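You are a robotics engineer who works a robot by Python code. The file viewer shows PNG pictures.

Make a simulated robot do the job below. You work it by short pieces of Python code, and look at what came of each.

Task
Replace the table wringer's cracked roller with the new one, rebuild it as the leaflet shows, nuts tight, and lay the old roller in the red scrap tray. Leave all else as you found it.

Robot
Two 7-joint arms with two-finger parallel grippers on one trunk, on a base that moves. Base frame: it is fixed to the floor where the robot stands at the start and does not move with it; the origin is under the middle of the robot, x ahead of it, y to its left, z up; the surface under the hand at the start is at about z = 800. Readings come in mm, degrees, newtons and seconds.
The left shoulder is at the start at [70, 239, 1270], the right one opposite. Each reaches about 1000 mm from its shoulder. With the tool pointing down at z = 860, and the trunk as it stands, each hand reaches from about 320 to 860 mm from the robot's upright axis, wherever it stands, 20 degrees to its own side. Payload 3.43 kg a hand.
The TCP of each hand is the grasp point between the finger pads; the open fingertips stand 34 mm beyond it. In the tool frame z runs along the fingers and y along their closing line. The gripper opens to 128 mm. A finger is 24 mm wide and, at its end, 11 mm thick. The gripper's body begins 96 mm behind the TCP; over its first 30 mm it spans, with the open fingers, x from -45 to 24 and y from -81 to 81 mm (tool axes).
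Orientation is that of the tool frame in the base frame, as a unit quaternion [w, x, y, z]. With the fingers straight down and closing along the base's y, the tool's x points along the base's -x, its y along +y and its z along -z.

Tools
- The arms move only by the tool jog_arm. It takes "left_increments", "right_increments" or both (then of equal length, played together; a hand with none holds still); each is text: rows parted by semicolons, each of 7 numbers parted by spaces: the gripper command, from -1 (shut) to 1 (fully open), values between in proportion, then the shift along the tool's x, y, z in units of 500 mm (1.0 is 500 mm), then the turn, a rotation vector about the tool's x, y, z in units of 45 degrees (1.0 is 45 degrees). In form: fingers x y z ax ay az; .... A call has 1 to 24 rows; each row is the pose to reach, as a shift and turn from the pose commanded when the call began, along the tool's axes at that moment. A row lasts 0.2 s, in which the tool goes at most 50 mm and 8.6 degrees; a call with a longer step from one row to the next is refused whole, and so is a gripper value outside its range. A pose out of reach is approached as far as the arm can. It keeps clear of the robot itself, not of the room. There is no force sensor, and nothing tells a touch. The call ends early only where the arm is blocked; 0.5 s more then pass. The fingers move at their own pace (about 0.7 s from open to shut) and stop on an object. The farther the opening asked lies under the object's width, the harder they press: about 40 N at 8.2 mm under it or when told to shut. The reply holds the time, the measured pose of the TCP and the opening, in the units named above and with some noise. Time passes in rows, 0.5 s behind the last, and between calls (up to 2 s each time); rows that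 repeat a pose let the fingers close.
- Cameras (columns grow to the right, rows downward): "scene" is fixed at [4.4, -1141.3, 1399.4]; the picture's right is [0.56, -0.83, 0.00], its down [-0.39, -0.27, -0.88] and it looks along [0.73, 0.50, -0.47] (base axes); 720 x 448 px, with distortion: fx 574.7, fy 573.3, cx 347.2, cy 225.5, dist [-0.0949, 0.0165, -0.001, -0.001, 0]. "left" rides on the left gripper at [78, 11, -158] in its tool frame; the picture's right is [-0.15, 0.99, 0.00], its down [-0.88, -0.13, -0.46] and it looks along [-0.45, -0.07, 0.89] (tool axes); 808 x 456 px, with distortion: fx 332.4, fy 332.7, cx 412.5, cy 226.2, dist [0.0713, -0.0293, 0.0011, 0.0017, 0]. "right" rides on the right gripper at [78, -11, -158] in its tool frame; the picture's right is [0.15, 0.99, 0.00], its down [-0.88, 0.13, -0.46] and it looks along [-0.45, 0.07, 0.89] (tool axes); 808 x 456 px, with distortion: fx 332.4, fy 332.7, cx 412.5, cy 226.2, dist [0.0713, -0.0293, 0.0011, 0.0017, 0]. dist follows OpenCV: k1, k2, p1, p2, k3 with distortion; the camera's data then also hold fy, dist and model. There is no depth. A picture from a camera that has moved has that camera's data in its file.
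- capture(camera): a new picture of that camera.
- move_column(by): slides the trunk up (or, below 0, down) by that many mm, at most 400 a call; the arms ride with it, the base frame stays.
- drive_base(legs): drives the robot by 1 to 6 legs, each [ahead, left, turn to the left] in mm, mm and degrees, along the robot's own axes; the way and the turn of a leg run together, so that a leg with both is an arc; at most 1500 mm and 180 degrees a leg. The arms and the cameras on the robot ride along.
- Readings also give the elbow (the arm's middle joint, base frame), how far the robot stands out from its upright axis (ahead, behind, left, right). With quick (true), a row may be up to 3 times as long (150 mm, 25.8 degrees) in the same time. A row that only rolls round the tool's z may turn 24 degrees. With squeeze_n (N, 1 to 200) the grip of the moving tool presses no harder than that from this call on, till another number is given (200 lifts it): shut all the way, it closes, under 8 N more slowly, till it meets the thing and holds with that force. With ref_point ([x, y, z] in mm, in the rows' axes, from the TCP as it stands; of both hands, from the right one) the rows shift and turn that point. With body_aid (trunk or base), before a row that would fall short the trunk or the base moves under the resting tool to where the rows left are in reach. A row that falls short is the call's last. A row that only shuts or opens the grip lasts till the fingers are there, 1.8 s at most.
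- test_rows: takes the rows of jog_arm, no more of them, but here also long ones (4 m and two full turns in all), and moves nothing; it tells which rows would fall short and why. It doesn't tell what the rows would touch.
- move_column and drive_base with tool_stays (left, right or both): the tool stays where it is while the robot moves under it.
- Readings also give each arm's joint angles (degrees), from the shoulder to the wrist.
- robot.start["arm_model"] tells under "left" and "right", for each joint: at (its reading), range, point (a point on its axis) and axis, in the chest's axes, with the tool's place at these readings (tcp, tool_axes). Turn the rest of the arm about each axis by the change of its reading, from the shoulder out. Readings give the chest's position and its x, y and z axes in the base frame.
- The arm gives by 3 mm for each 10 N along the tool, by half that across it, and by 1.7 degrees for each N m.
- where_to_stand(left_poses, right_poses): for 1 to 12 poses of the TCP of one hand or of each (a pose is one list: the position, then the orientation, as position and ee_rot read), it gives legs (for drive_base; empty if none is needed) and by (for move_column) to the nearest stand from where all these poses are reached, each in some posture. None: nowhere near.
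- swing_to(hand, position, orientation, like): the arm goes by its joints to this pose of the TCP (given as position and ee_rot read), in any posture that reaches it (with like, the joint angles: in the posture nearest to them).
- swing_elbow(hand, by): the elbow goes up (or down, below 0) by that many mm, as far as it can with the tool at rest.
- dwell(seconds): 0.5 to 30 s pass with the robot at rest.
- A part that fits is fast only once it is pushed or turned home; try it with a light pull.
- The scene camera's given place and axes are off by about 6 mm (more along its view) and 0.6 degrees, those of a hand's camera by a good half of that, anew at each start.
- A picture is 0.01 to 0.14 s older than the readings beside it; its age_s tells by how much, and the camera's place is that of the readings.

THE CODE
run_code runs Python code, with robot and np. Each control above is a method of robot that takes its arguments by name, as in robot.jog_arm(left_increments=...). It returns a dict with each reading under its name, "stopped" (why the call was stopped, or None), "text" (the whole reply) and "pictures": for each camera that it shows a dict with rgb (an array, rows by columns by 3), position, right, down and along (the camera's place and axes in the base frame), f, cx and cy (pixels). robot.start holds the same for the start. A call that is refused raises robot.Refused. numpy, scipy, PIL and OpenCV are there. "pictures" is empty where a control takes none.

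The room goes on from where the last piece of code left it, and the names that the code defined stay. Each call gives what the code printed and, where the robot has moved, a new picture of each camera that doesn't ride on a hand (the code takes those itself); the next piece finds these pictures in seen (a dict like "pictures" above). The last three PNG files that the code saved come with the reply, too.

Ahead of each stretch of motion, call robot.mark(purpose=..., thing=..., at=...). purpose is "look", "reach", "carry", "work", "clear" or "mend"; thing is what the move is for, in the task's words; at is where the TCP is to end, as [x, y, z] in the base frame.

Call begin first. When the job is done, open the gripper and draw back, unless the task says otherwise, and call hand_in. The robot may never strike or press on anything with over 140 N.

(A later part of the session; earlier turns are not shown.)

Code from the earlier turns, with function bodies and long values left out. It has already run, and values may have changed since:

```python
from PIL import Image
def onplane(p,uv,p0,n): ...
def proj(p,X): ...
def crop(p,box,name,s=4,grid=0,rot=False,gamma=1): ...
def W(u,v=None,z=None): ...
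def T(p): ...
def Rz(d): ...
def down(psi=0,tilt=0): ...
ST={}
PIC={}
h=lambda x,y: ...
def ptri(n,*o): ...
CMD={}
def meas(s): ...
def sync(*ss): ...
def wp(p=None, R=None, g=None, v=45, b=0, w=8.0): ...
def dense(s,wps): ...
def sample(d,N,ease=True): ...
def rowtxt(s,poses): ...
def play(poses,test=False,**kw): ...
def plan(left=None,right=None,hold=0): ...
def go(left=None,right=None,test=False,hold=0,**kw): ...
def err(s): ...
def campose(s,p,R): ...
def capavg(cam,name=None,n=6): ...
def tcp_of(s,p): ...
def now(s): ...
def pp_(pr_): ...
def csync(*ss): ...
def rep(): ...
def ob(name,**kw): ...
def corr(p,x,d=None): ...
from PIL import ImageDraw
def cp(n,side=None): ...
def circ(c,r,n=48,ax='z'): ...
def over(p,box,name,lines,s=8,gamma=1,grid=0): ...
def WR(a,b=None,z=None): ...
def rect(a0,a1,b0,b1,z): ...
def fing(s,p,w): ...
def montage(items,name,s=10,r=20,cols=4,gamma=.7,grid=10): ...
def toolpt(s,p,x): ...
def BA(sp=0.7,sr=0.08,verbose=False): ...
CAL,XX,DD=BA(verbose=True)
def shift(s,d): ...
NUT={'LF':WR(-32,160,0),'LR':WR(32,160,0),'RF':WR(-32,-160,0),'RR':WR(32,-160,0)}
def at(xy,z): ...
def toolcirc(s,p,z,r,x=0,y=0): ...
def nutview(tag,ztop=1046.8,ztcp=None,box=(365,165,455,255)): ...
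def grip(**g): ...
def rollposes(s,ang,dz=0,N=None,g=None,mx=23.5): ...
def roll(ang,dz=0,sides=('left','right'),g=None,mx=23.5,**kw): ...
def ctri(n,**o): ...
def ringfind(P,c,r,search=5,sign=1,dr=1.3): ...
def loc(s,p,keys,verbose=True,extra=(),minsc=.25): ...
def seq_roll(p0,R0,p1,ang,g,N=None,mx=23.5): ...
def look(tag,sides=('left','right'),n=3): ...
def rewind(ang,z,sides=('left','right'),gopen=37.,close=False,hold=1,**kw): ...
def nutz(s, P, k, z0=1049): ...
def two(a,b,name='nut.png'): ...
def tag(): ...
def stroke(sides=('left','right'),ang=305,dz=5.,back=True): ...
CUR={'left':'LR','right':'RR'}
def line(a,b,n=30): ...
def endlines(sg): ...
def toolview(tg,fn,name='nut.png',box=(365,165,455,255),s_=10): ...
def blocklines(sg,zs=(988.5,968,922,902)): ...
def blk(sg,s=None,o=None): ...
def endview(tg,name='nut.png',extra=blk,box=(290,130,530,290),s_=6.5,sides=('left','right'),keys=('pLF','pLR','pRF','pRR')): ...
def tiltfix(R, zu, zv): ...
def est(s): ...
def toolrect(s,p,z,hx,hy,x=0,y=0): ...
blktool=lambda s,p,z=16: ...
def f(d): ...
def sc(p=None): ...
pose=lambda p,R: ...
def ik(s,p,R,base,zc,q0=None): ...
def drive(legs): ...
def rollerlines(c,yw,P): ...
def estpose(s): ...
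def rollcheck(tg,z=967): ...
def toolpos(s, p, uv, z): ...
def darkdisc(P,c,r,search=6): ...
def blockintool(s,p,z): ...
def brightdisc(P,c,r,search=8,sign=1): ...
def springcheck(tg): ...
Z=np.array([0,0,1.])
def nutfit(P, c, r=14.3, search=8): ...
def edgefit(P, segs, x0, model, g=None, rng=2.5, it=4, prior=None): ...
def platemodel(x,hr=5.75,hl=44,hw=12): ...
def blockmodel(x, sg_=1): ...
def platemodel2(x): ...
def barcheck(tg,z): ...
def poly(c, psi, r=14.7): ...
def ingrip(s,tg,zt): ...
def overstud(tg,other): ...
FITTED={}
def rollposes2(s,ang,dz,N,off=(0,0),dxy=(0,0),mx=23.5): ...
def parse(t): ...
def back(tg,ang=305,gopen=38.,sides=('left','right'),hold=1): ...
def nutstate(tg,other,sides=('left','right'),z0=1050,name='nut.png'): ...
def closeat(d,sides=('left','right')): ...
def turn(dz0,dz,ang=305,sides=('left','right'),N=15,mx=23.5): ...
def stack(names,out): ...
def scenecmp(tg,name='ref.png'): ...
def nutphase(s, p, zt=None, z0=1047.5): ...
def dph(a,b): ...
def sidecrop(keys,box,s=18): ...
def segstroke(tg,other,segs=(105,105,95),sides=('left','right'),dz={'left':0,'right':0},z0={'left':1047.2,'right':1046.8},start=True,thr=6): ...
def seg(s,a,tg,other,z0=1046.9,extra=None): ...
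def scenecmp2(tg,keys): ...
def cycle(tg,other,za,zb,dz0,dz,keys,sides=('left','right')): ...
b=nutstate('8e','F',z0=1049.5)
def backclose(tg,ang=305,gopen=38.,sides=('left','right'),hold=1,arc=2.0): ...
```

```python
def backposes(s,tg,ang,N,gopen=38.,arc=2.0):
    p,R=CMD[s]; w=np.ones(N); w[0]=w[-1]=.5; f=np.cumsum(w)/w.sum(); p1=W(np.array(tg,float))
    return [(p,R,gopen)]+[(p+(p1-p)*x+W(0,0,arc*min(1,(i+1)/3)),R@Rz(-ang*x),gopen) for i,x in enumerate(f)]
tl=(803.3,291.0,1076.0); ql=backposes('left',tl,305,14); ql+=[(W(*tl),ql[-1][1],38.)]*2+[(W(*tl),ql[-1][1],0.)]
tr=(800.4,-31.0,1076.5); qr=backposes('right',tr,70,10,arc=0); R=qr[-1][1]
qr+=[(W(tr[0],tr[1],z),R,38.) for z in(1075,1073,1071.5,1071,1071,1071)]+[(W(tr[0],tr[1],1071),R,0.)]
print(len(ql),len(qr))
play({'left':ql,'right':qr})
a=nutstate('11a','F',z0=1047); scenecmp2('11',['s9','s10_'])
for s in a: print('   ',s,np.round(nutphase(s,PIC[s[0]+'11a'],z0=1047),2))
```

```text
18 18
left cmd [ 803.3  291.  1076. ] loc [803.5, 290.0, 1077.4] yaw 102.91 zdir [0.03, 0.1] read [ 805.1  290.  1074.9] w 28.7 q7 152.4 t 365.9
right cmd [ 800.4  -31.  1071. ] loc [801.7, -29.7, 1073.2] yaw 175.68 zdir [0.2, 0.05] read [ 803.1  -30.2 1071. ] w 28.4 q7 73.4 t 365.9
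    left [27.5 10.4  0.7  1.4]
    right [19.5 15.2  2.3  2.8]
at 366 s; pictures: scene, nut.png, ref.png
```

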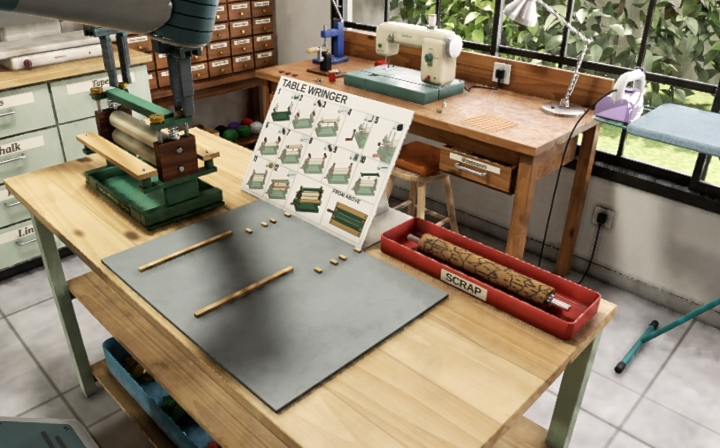

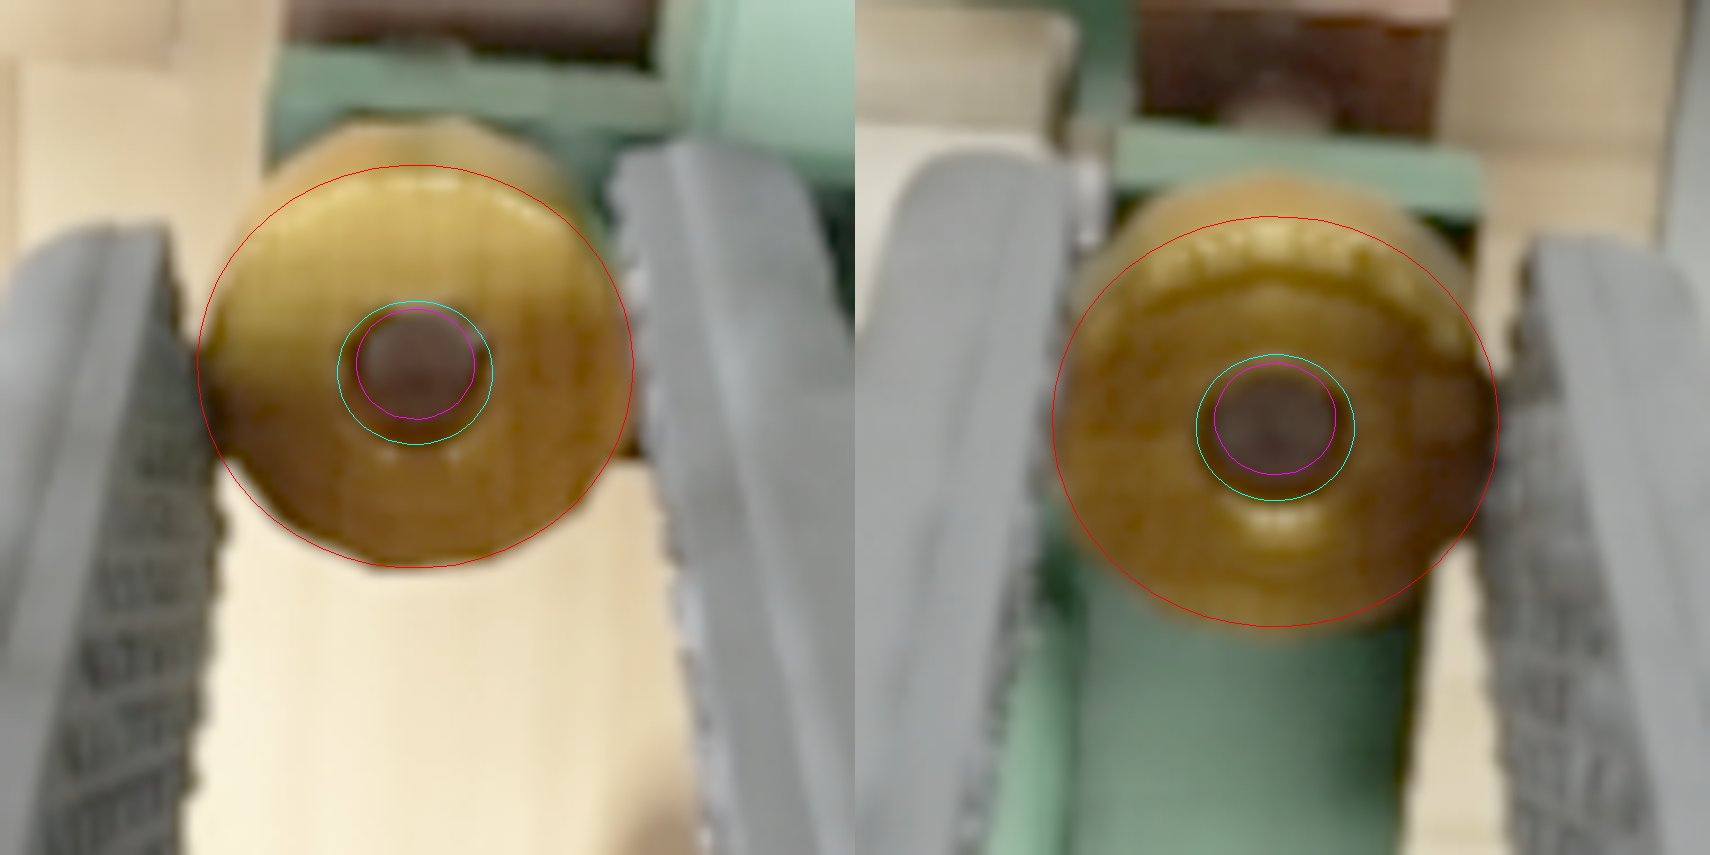

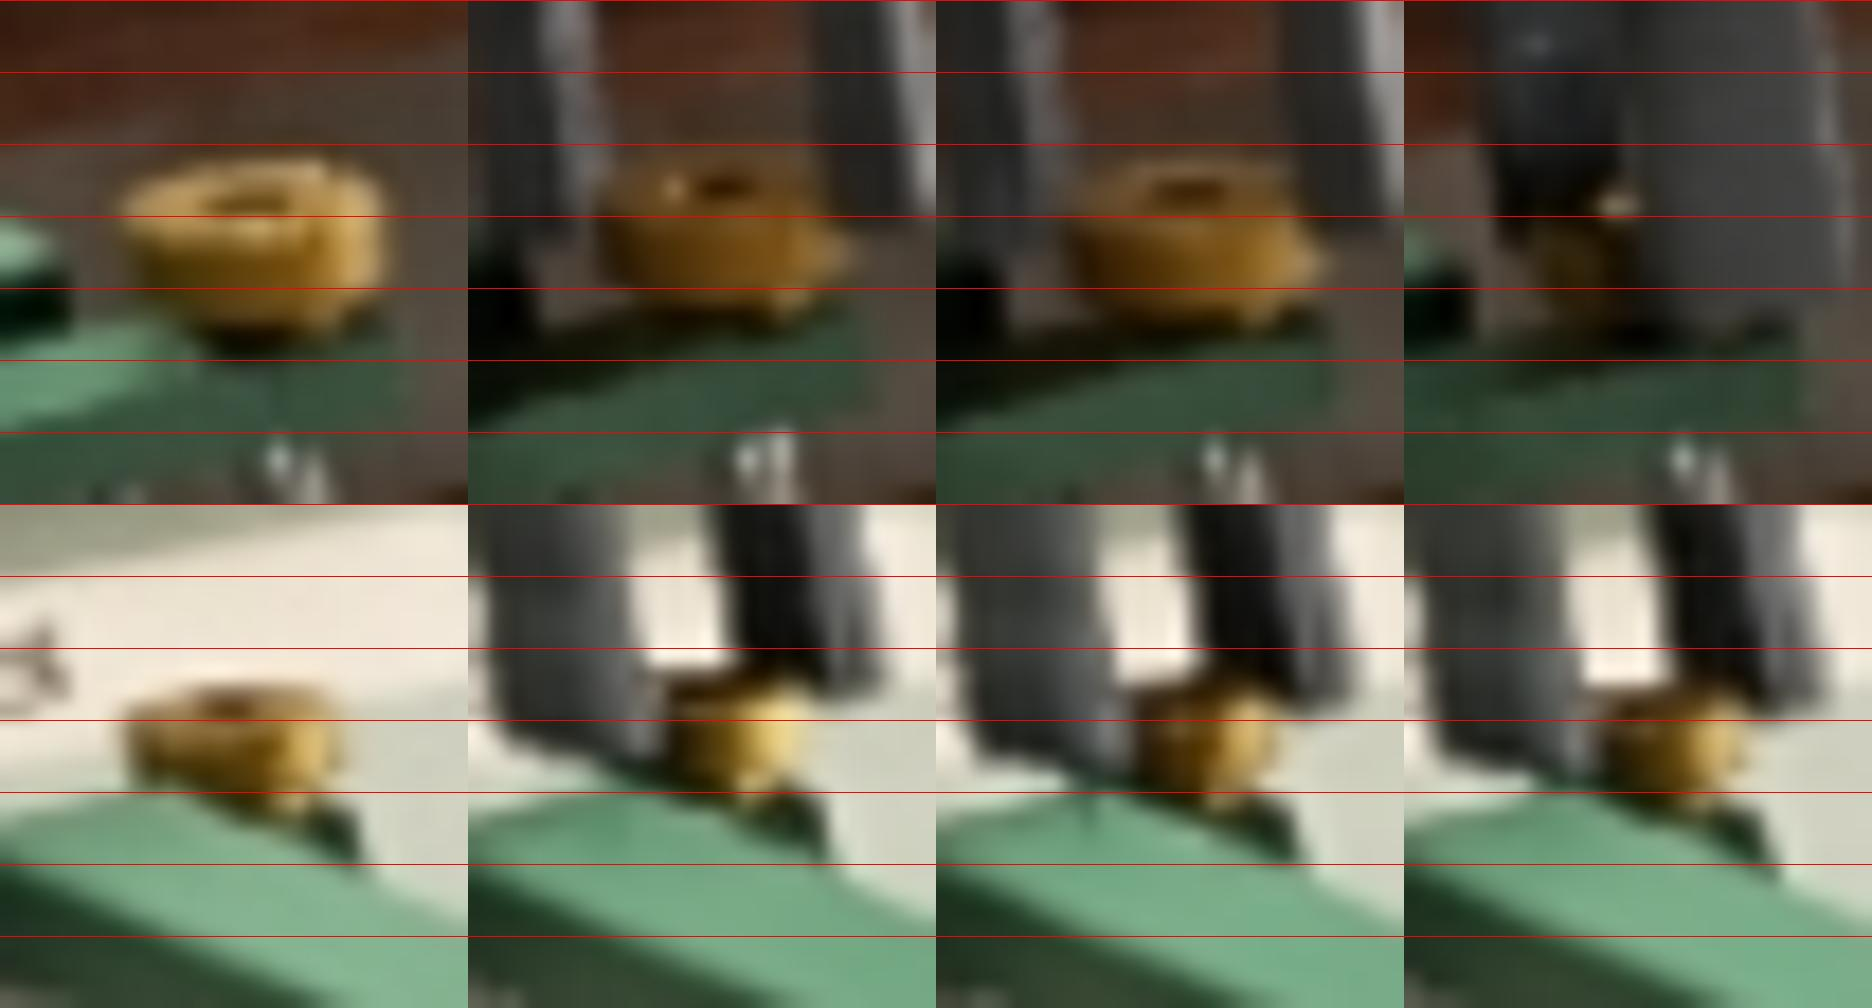

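```python
play({'left':rollposes2('left',-105,0,6),'right':rollposes2('right',-72,0,6)})
a=nutstate('11b','F',z0=1046.8)
for s in a: print('   ',s,np.round(nutphase(s,PIC[s[0]+'11b'],z0=1046.8),2))
```

```text
left cmd [ 803.3  291.  1076. ] loc [804.9, 291.2, 1077.2] yaw -1.55 zdir [-0.25, 0.06] read [ 805.8  290.4 1074.4] w 28.8 q7 48.8 t 367.7
right cmd [ 800.4  -31.  1071. ] loc [800.5, -31.9, 1073.0] yaw 104.45 zdir [-0.23, -0.22] read [ 801.8  -32.6 1072.2] w 28.5 q7 142.5 t 367.7
    left [6.8 5.2 1.5 1.9]
    right [ 1.8 16.2  1.1  1.5]
at 368 s; pictures: scene, nut.png
```

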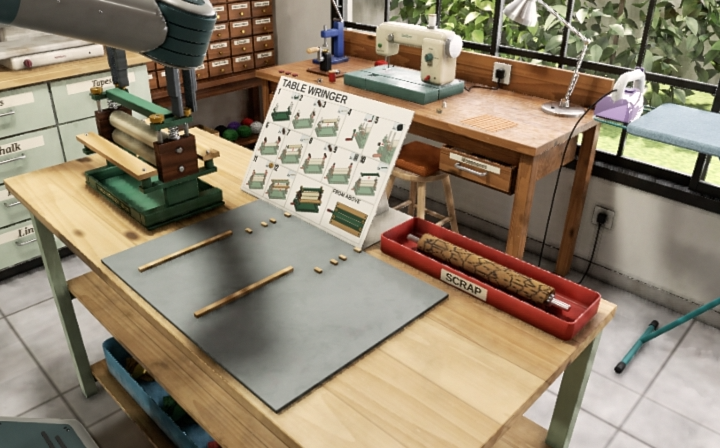

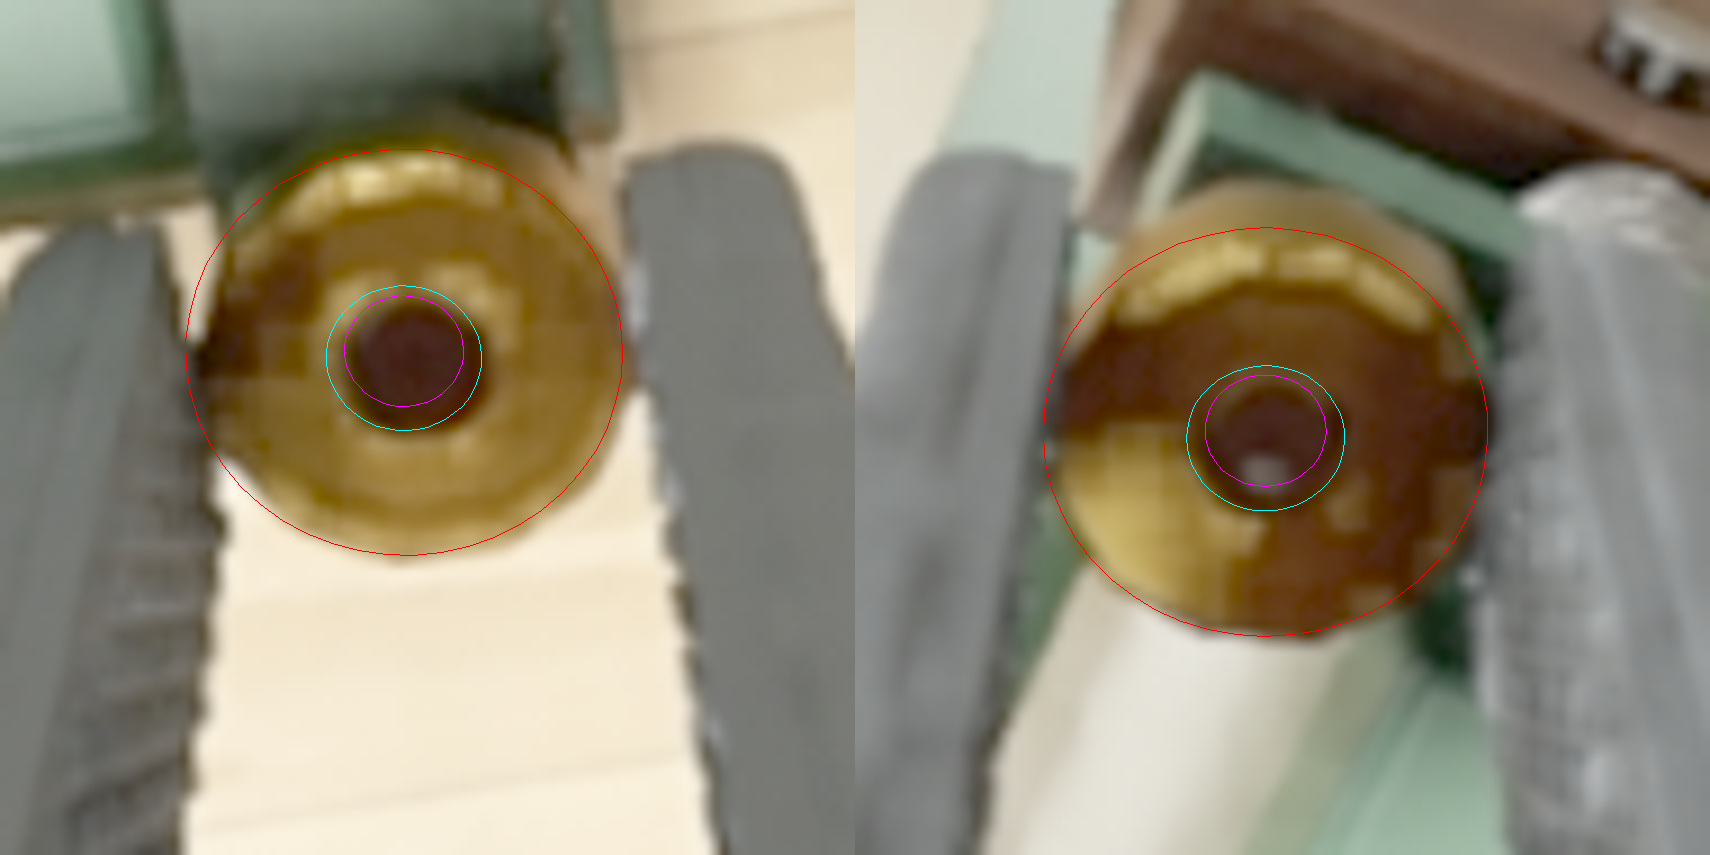

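```python
dw=seg('left',170,'11c','F',z0=1046.8,extra={'right':38.}); print(dw); stack(['/tmp/11c.jpg'],'nut.png')
```

```text
left cmd [ 803.3  291.  1076. ] loc [804.7, 290.4, 1077.7] yaw -171.17 zdir [-0.11, 0.14] read [ 805.8  290.5 1074.7] w 28.5 q7 -119.9 t 369.9
right cmd [ 800.4  -31.  1071. ] loc [801.9, -31.6, 1073.2] yaw 103.87 zdir [0.09, 0.25] read [ 802.9  -31.8 1073. ] w 38.3 q7 143.1 t 369.9
    left [19.8 28.5  2.   2.9]
    right [ 7.8 21.6  0.7  1.6]
-0.3000000000000007
at 370 s; pictures: scene, nut.png
```

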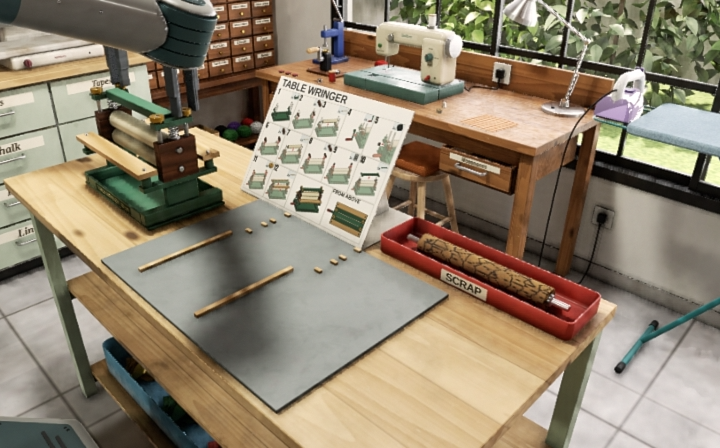

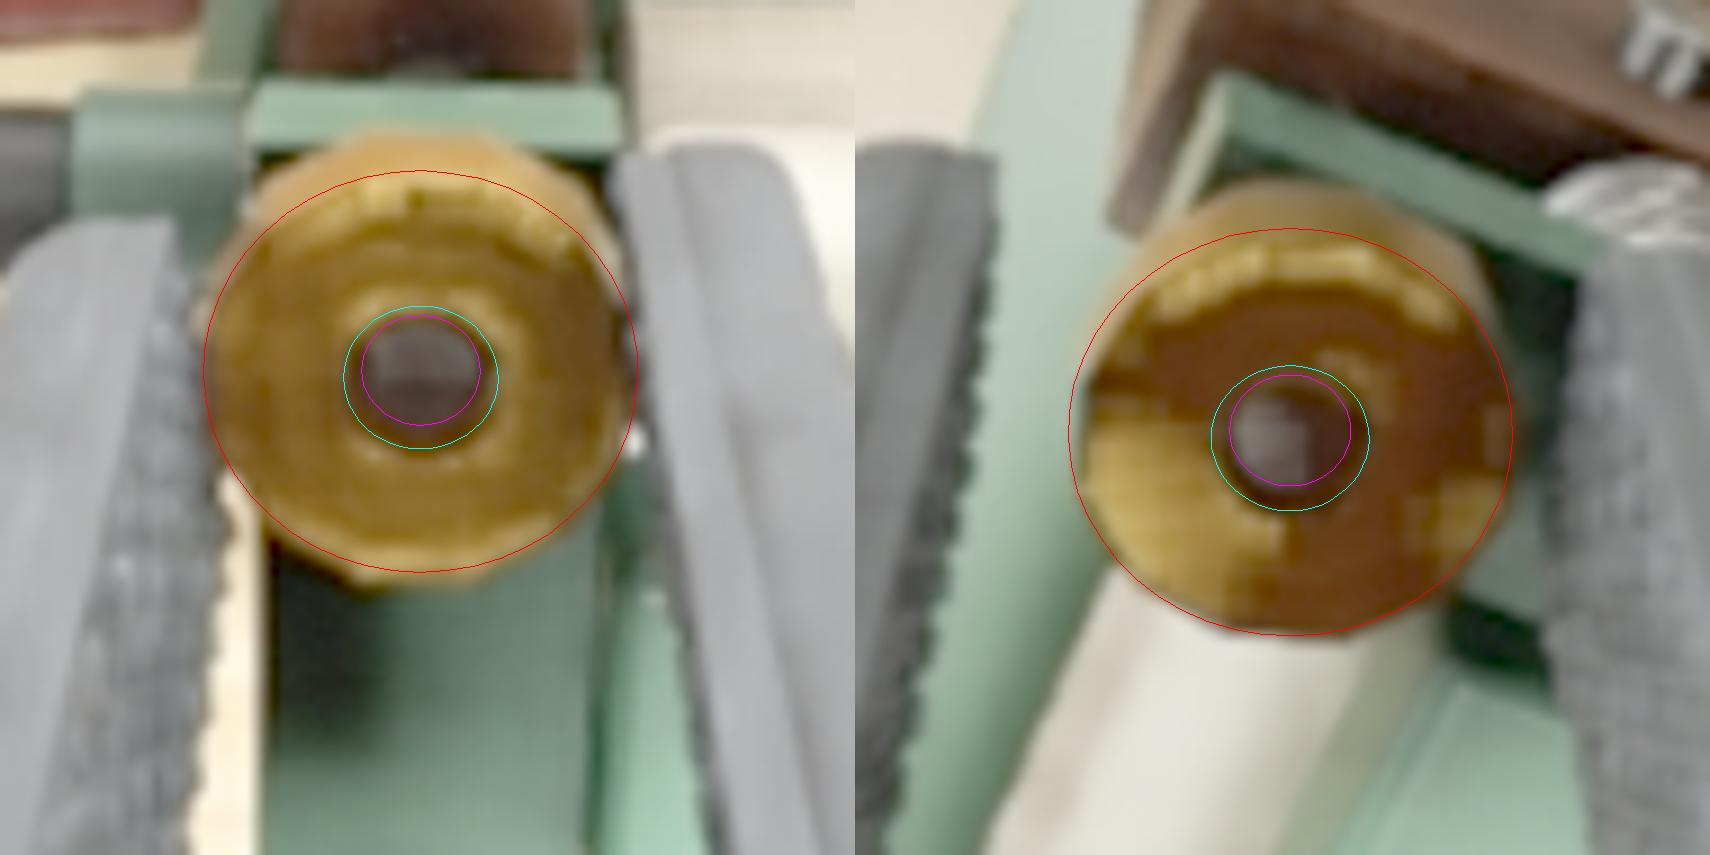

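```python
def polyview(k,nut,ph=14.4,s_=7,half=36,z=1046.8):
    s='left' if k[0]=='l' else 'right'; p=PIC[k]; P=corr(p,CAL[k[0]]); c=at(NUT[nut],z)
    uv,sc_=ringfind(P,c,4.5,search=7)
    if uv is None: return Image.new('RGB',(2*half*s_,2*half*s_))
    c2=T(onplane(P,uv,W(c),Z)); x,y=int(uv[0]),int(uv[1])
    im=crop(P,(x-half,y-half,x+half,y+half),'/tmp/_t.jpg',s_,gamma=.6); d=ImageDraw.Draw(im)
    for a,b in zip(proj(P,W(poly(c2,ph,15.2))),proj(P,W(poly(c2,ph,17.5)))):
        d.line([tuple((a-(x-half,y-half)+.5)*s_),tuple((b-(x-half,y-half)+.5)*s_)],fill='red',width=1)
    d.text((4,4),k+' '+nut,fill='red'); return im
def sheet(L,name,n=4,**kw):
    ims=[polyview(*a,**kw) for a in L]; w=ims[0].width; M=Image.new('RGB',(w*n,w*((len(ims)+n-1)//n)))
    for i,im in enumerate(ims): M.paste(im,((i%n)*w,(i//n)*w))
    M.save(name)
for k in ['l21','l22','l23','r21','r22','r23']: print(k,pp_(tcp_of('left' if k[0]=='l' else 'right',PIC[k])))
sheet([('l6','LF'),('l6','LR'),('l21','LR'),('l11b','LR'),('l11a','LF'),('l11a','LR'),('l11c','LR'),('r6','RF'),('r6','RR'),('r21','RR'),('r11c','RF'),('r11c','RR')],'nut.png',n=3,s_=7)
```

```text
l21 [801.1, 290.0, 1079.5] yaw 158.02 zdir [0.02, 0.01]
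l22 [802.5, 290.4, 1078.0] yaw 158.01 zdir [-0.03, -0.23]
l23 [802.6, 290.8, 1079.1] yaw 102.90 zdir [0.11, -0.26]
r21 [804.2, -28.6, 1080.4] yaw 115.86 zdir [0.17, 0.11]
r22 [800.6, -28.6, 1077.7] yaw 105.99 zdir [0.21, 0.08]
r23 [801.8, -29.1, 1077.0] yaw 50.85 zdir [0.12, 0.38]
at 370 s; pictures: none, as the robot has not moved
```

View /tmp/nut.png

```text
The path /tmp/nut.png does not exist. Please provide a valid path.
```

```python
sheet([('l6','LF'),('l21','LR'),('l11a','LF'),('l11a','LR'),('l11b','LR'),('l11c','LR')],'nut.png',n=3,s_=8)
sheet([('r6','RF'),('r6','RR'),('r21','RR'),('r11c','RF'),('r11b','RR'),('r11c','RR')],'ref.png',n=3,s_=8)
```

```text
at 370 s; pictures: nut.png, ref.png
```

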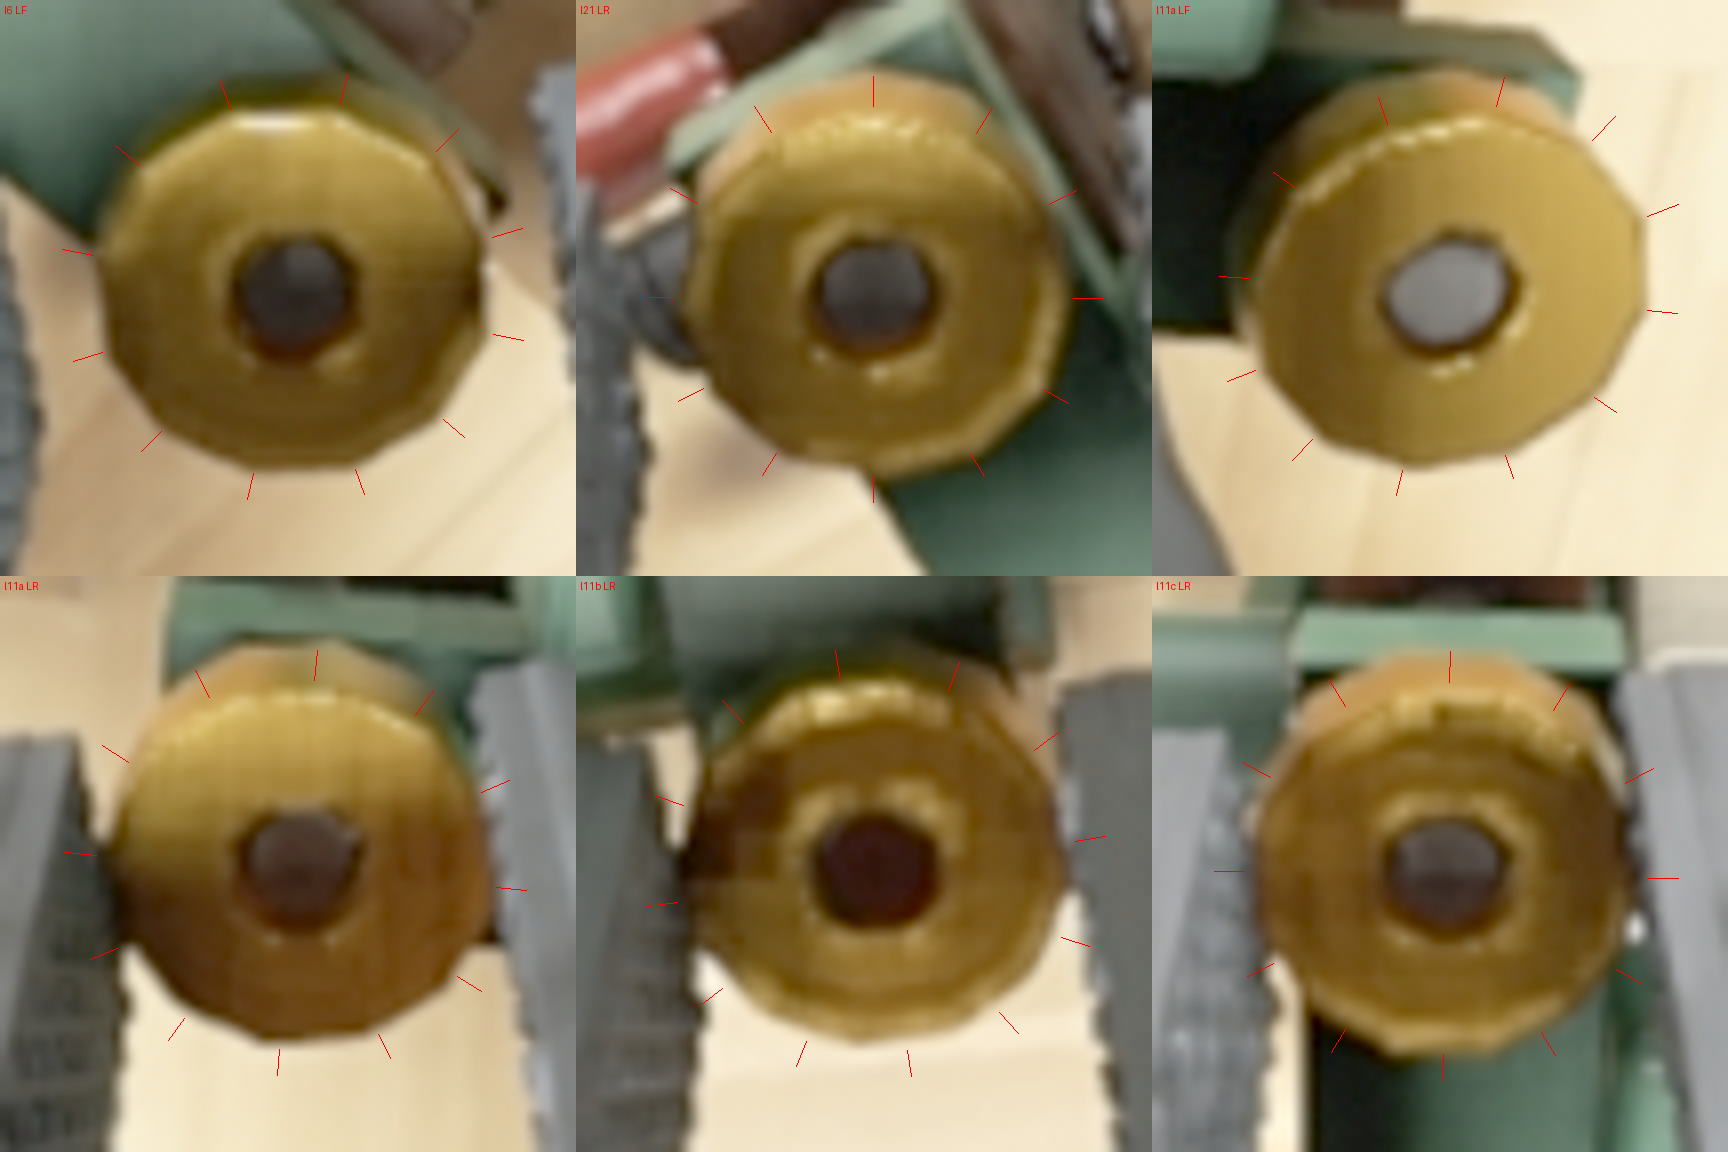

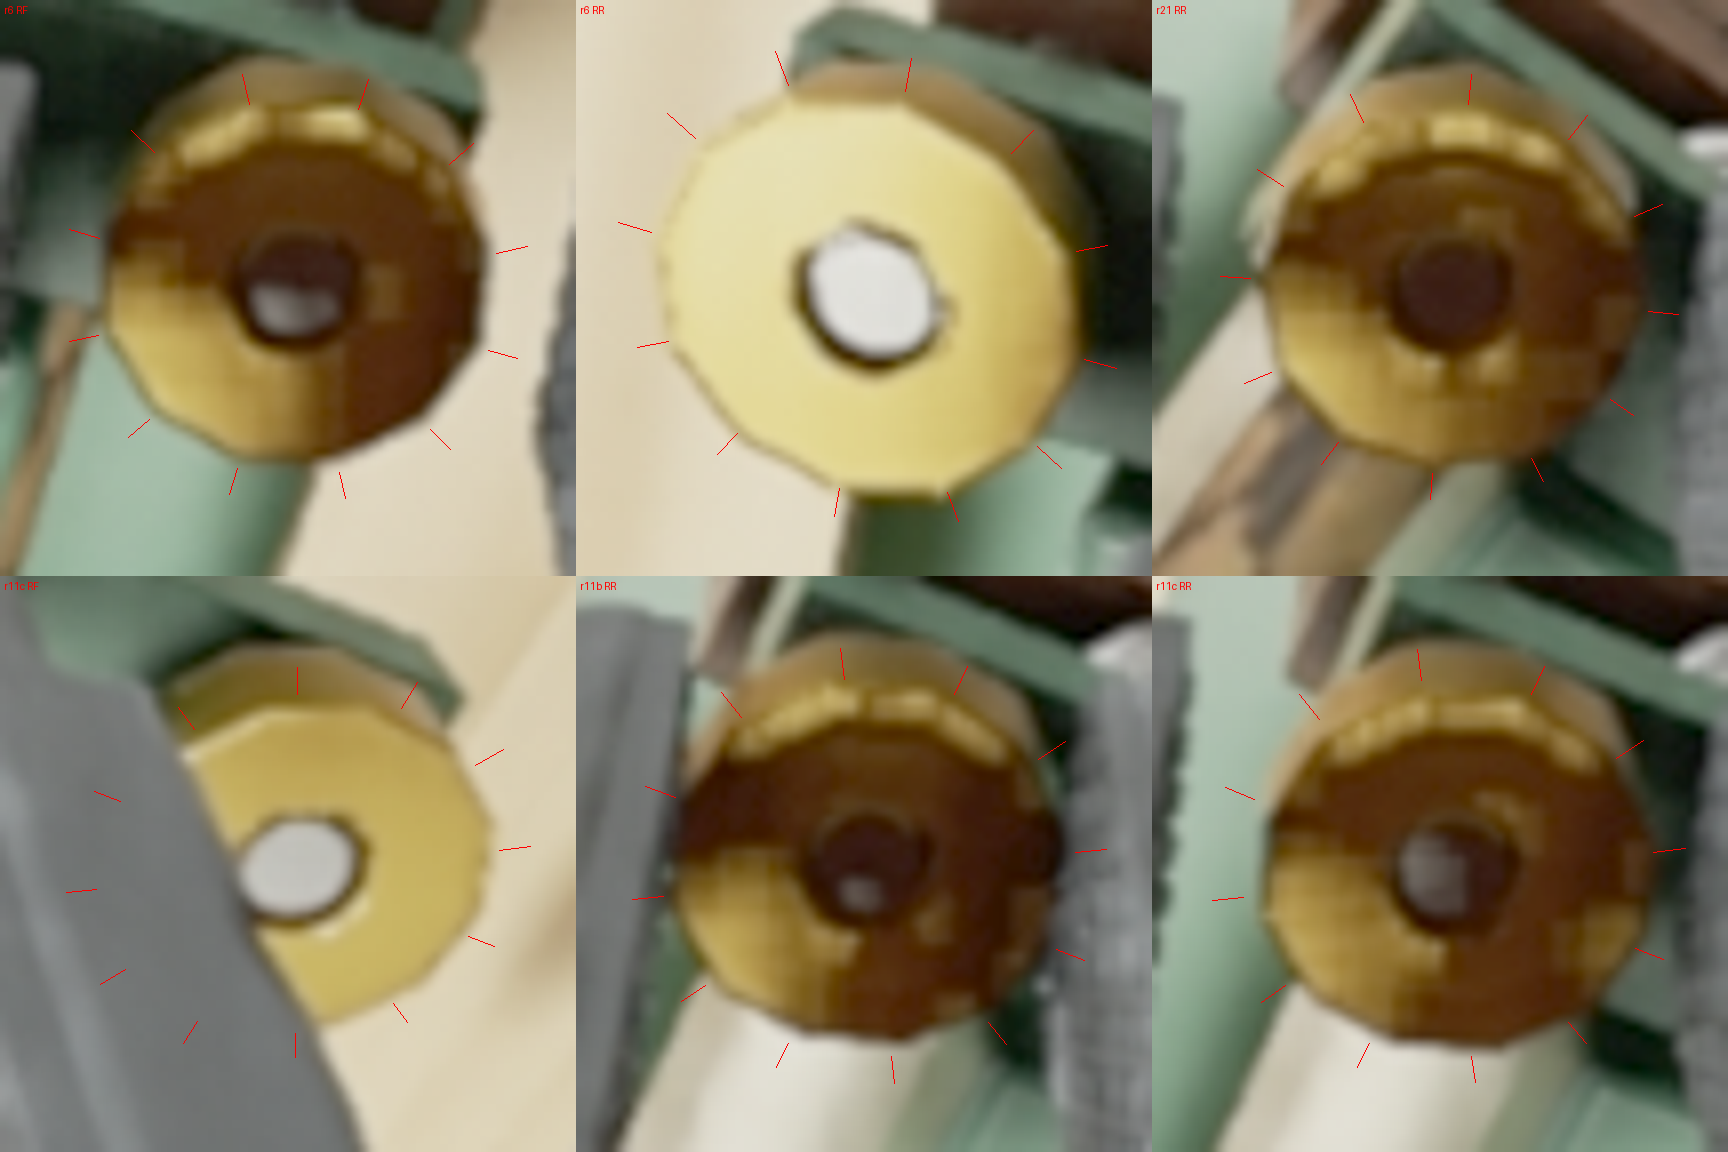

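```python
sheet([('r43','RF'),('r5b','RF'),('r6d','RF'),('r7a','RF'),('r9a','RF'),('r10_a','RF')],'nut.png',n=3,s_=8)
sheet([('l5a','LF'),('l5b','LF'),('l6d','LF'),('l7a','LF'),('l9a','LF'),('l11b','LF')],'ref.png',n=3,s_=8)
```

```text
at 370 s; pictures: nut.png, ref.png
```

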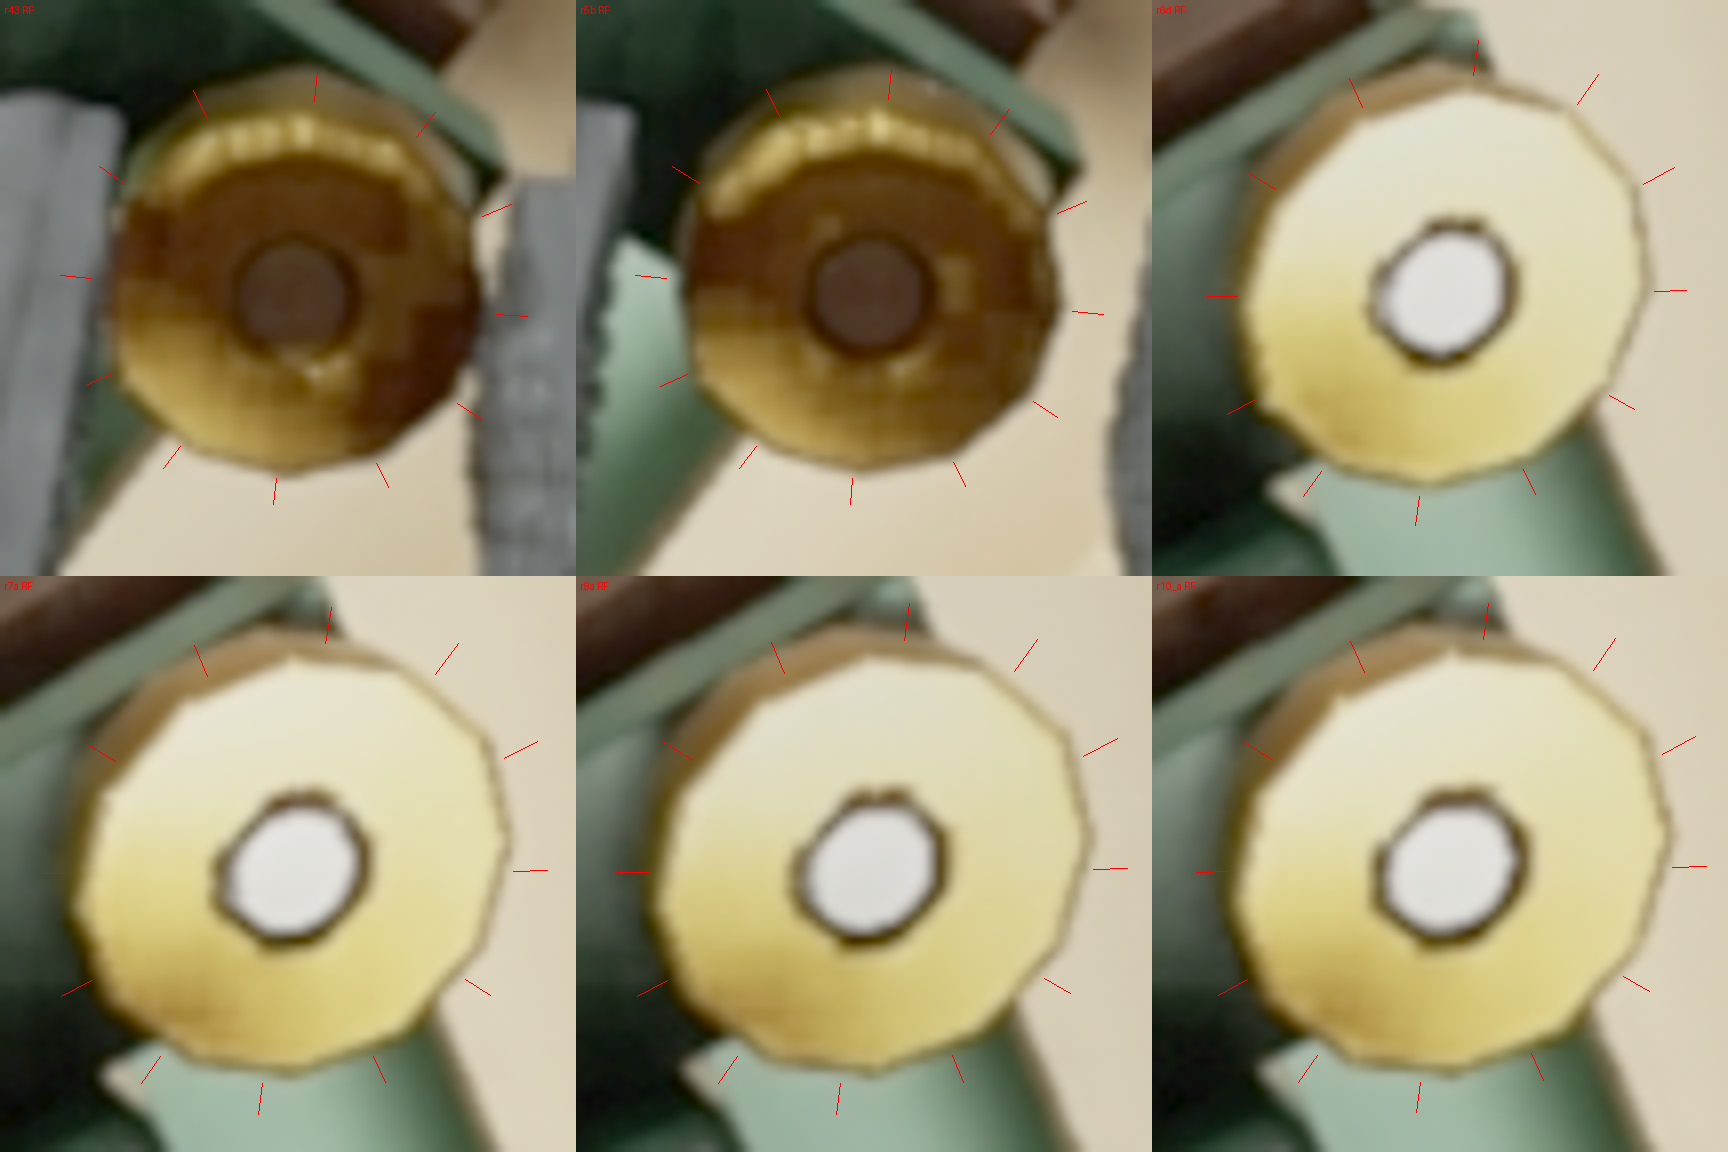

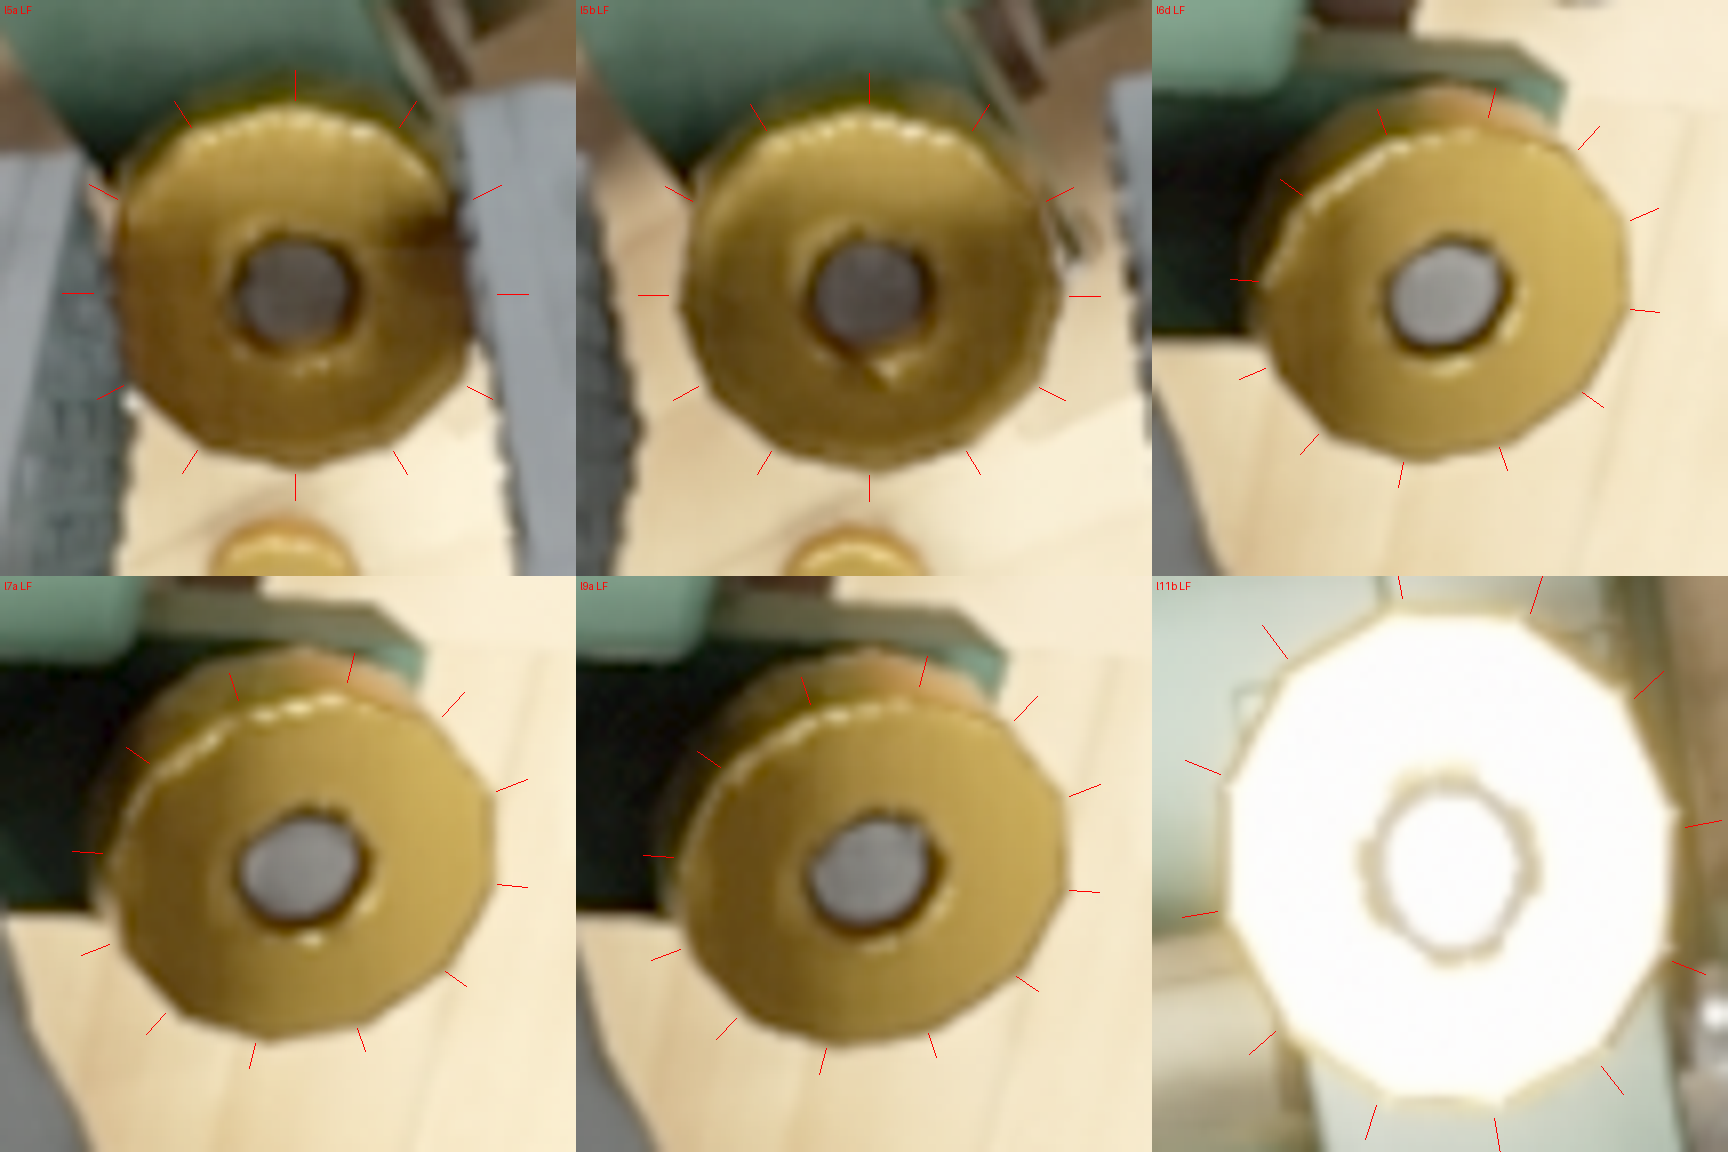

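```python
robot.mark(purpose='work',thing='nuts',at=W(*at(NUT['RF'],1072)).tolist())
# right: off the rear nut, over to the front one, wrist to -128
pr=T(CMD['right'][0]); trf=np.array([735.4,-28.6])
q=plan(right=[wp(at(pr,1088),v=12,b=4),wp(at(trf,1088),down(-232),g=38,v=24)])['right']
p,R,g=q[-1]
N=5; q+=[(p,R@Rz(-(104*x)),38.) for x in np.array([.15,.37,.6,.82,1.])]; R2=q[-1][1]
q+=[(W(*at(trf,z)),R2,38.) for z in(1083,1076,1072,1071,1071)]
# left: wrist back by 72 inside the free sector, then 5 mm down
tl=(802.9,290.8,1076.0); ql=backposes('left',tl,70,len(q)-7,arc=0); R=ql[-1][1]
ql+=[(W(tl[0],tl[1],z),R,38.) for z in(1074.5,1072.5,1071,1070.3,1070.3,1070.3)]
print(len(q),len(ql))
play({'left':ql,'right':q})
CUR['right']='RF'; FITTED.update(LR=True,RR=True)
def state2(tg):
    out={}
    for s in('left','right'):
        S=s[0].upper(); p=capavg(s,s[0]+tg,4); oth=S+('F' if CUR[s][1]=='R' else 'R')
        (t,R),Q=loc(s,p,['p'+S+'F','p'+S+'R',oth],verbose=False,minsc=.4); out[s]=T(t)
        print(s,'cmd',T(CMD[s][0]),'loc',pp_((t,R)),'w',ST[s+'_grip_width'],'q7',ST[s+'_joint angles'][6],'t',ST['clock'])
    return out
o=state2('12a'); sheet([('l12a','LR'),('r12a','RF')],'nut.png',n=2,s_=8,half=50)
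```

```text
16 16
left cmd [ 802.9  290.8 1070.3] loc [803.6, 290.1, 1071.8] yaw -102.12 zdir [-0.1, -0.02] w 38.5 q7 -51.1 t 373.3
right cmd [ 735.4  -28.6 1071. ] loc [737.0, -28.3, 1074.0] yaw -128.28 zdir [0.13, 0.07] w 38.3 q7 28.4 t 373.3
at 373 s; pictures: scene, nut.png
```

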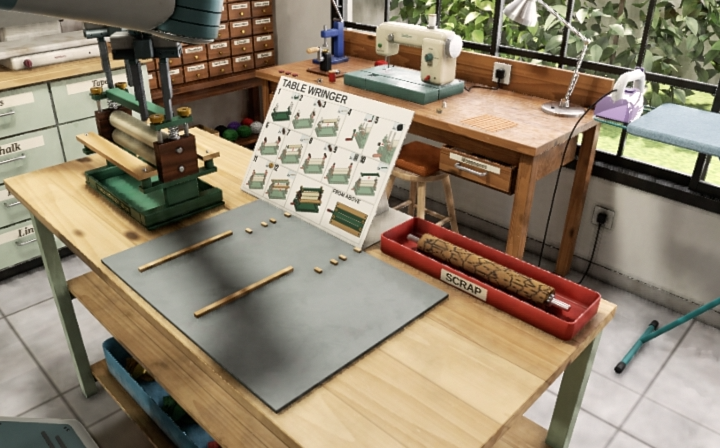

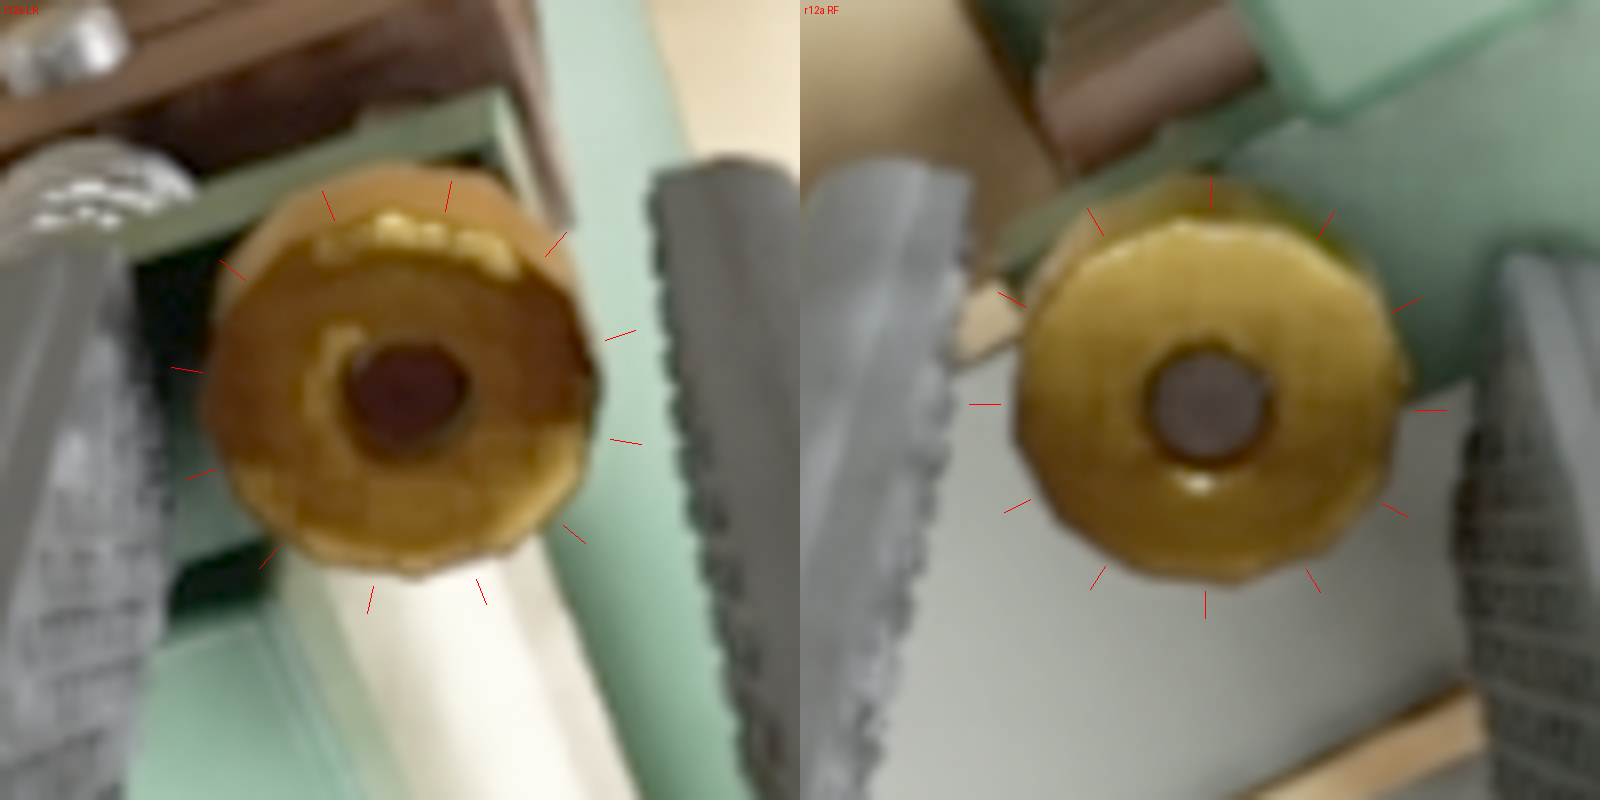

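```python
closeat({'left':(0.2,0.2,0),'right':(-.7,-.4,-1.8)}); o=state2('12b')
play({'left':rollposes2('left',-28,0,4),'right':rollposes2('right',-24,0,4)}); o=state2('12c')
sheet([('l12a','LR'),('l12b','LR'),('l12c','LR'),('r12a','RF'),('r12b','RF'),('r12c','RF')],'nut.png',n=3,s_=8)
```

```text
left cmd [ 803.1  291.  1070.3] loc [803.5, 289.6, 1072.0] yaw -102.15 zdir [-0.1, -0.02] w 28.4 q7 -51.1 t 373.9
right cmd [ 734.7  -29.  1069.2] loc [736.2, -28.2, 1073.3] yaw -128.32 zdir [0.06, 0.03] w 27.4 q7 28.6 t 373.9
left cmd [ 803.1  291.  1070.3] loc [803.6, 290.1, 1070.6] yaw -129.27 zdir [-0.17, 0.08] w 28.7 q7 -78.3 t 375.3
right cmd [ 734.7  -29.  1069.2] loc [736.6, -28.4, 1072.1] yaw -151.61 zdir [0.28, 0.07] w 28.9 q7 51.4 t 375.3
at 375 s; pictures: scene, nut.png
```

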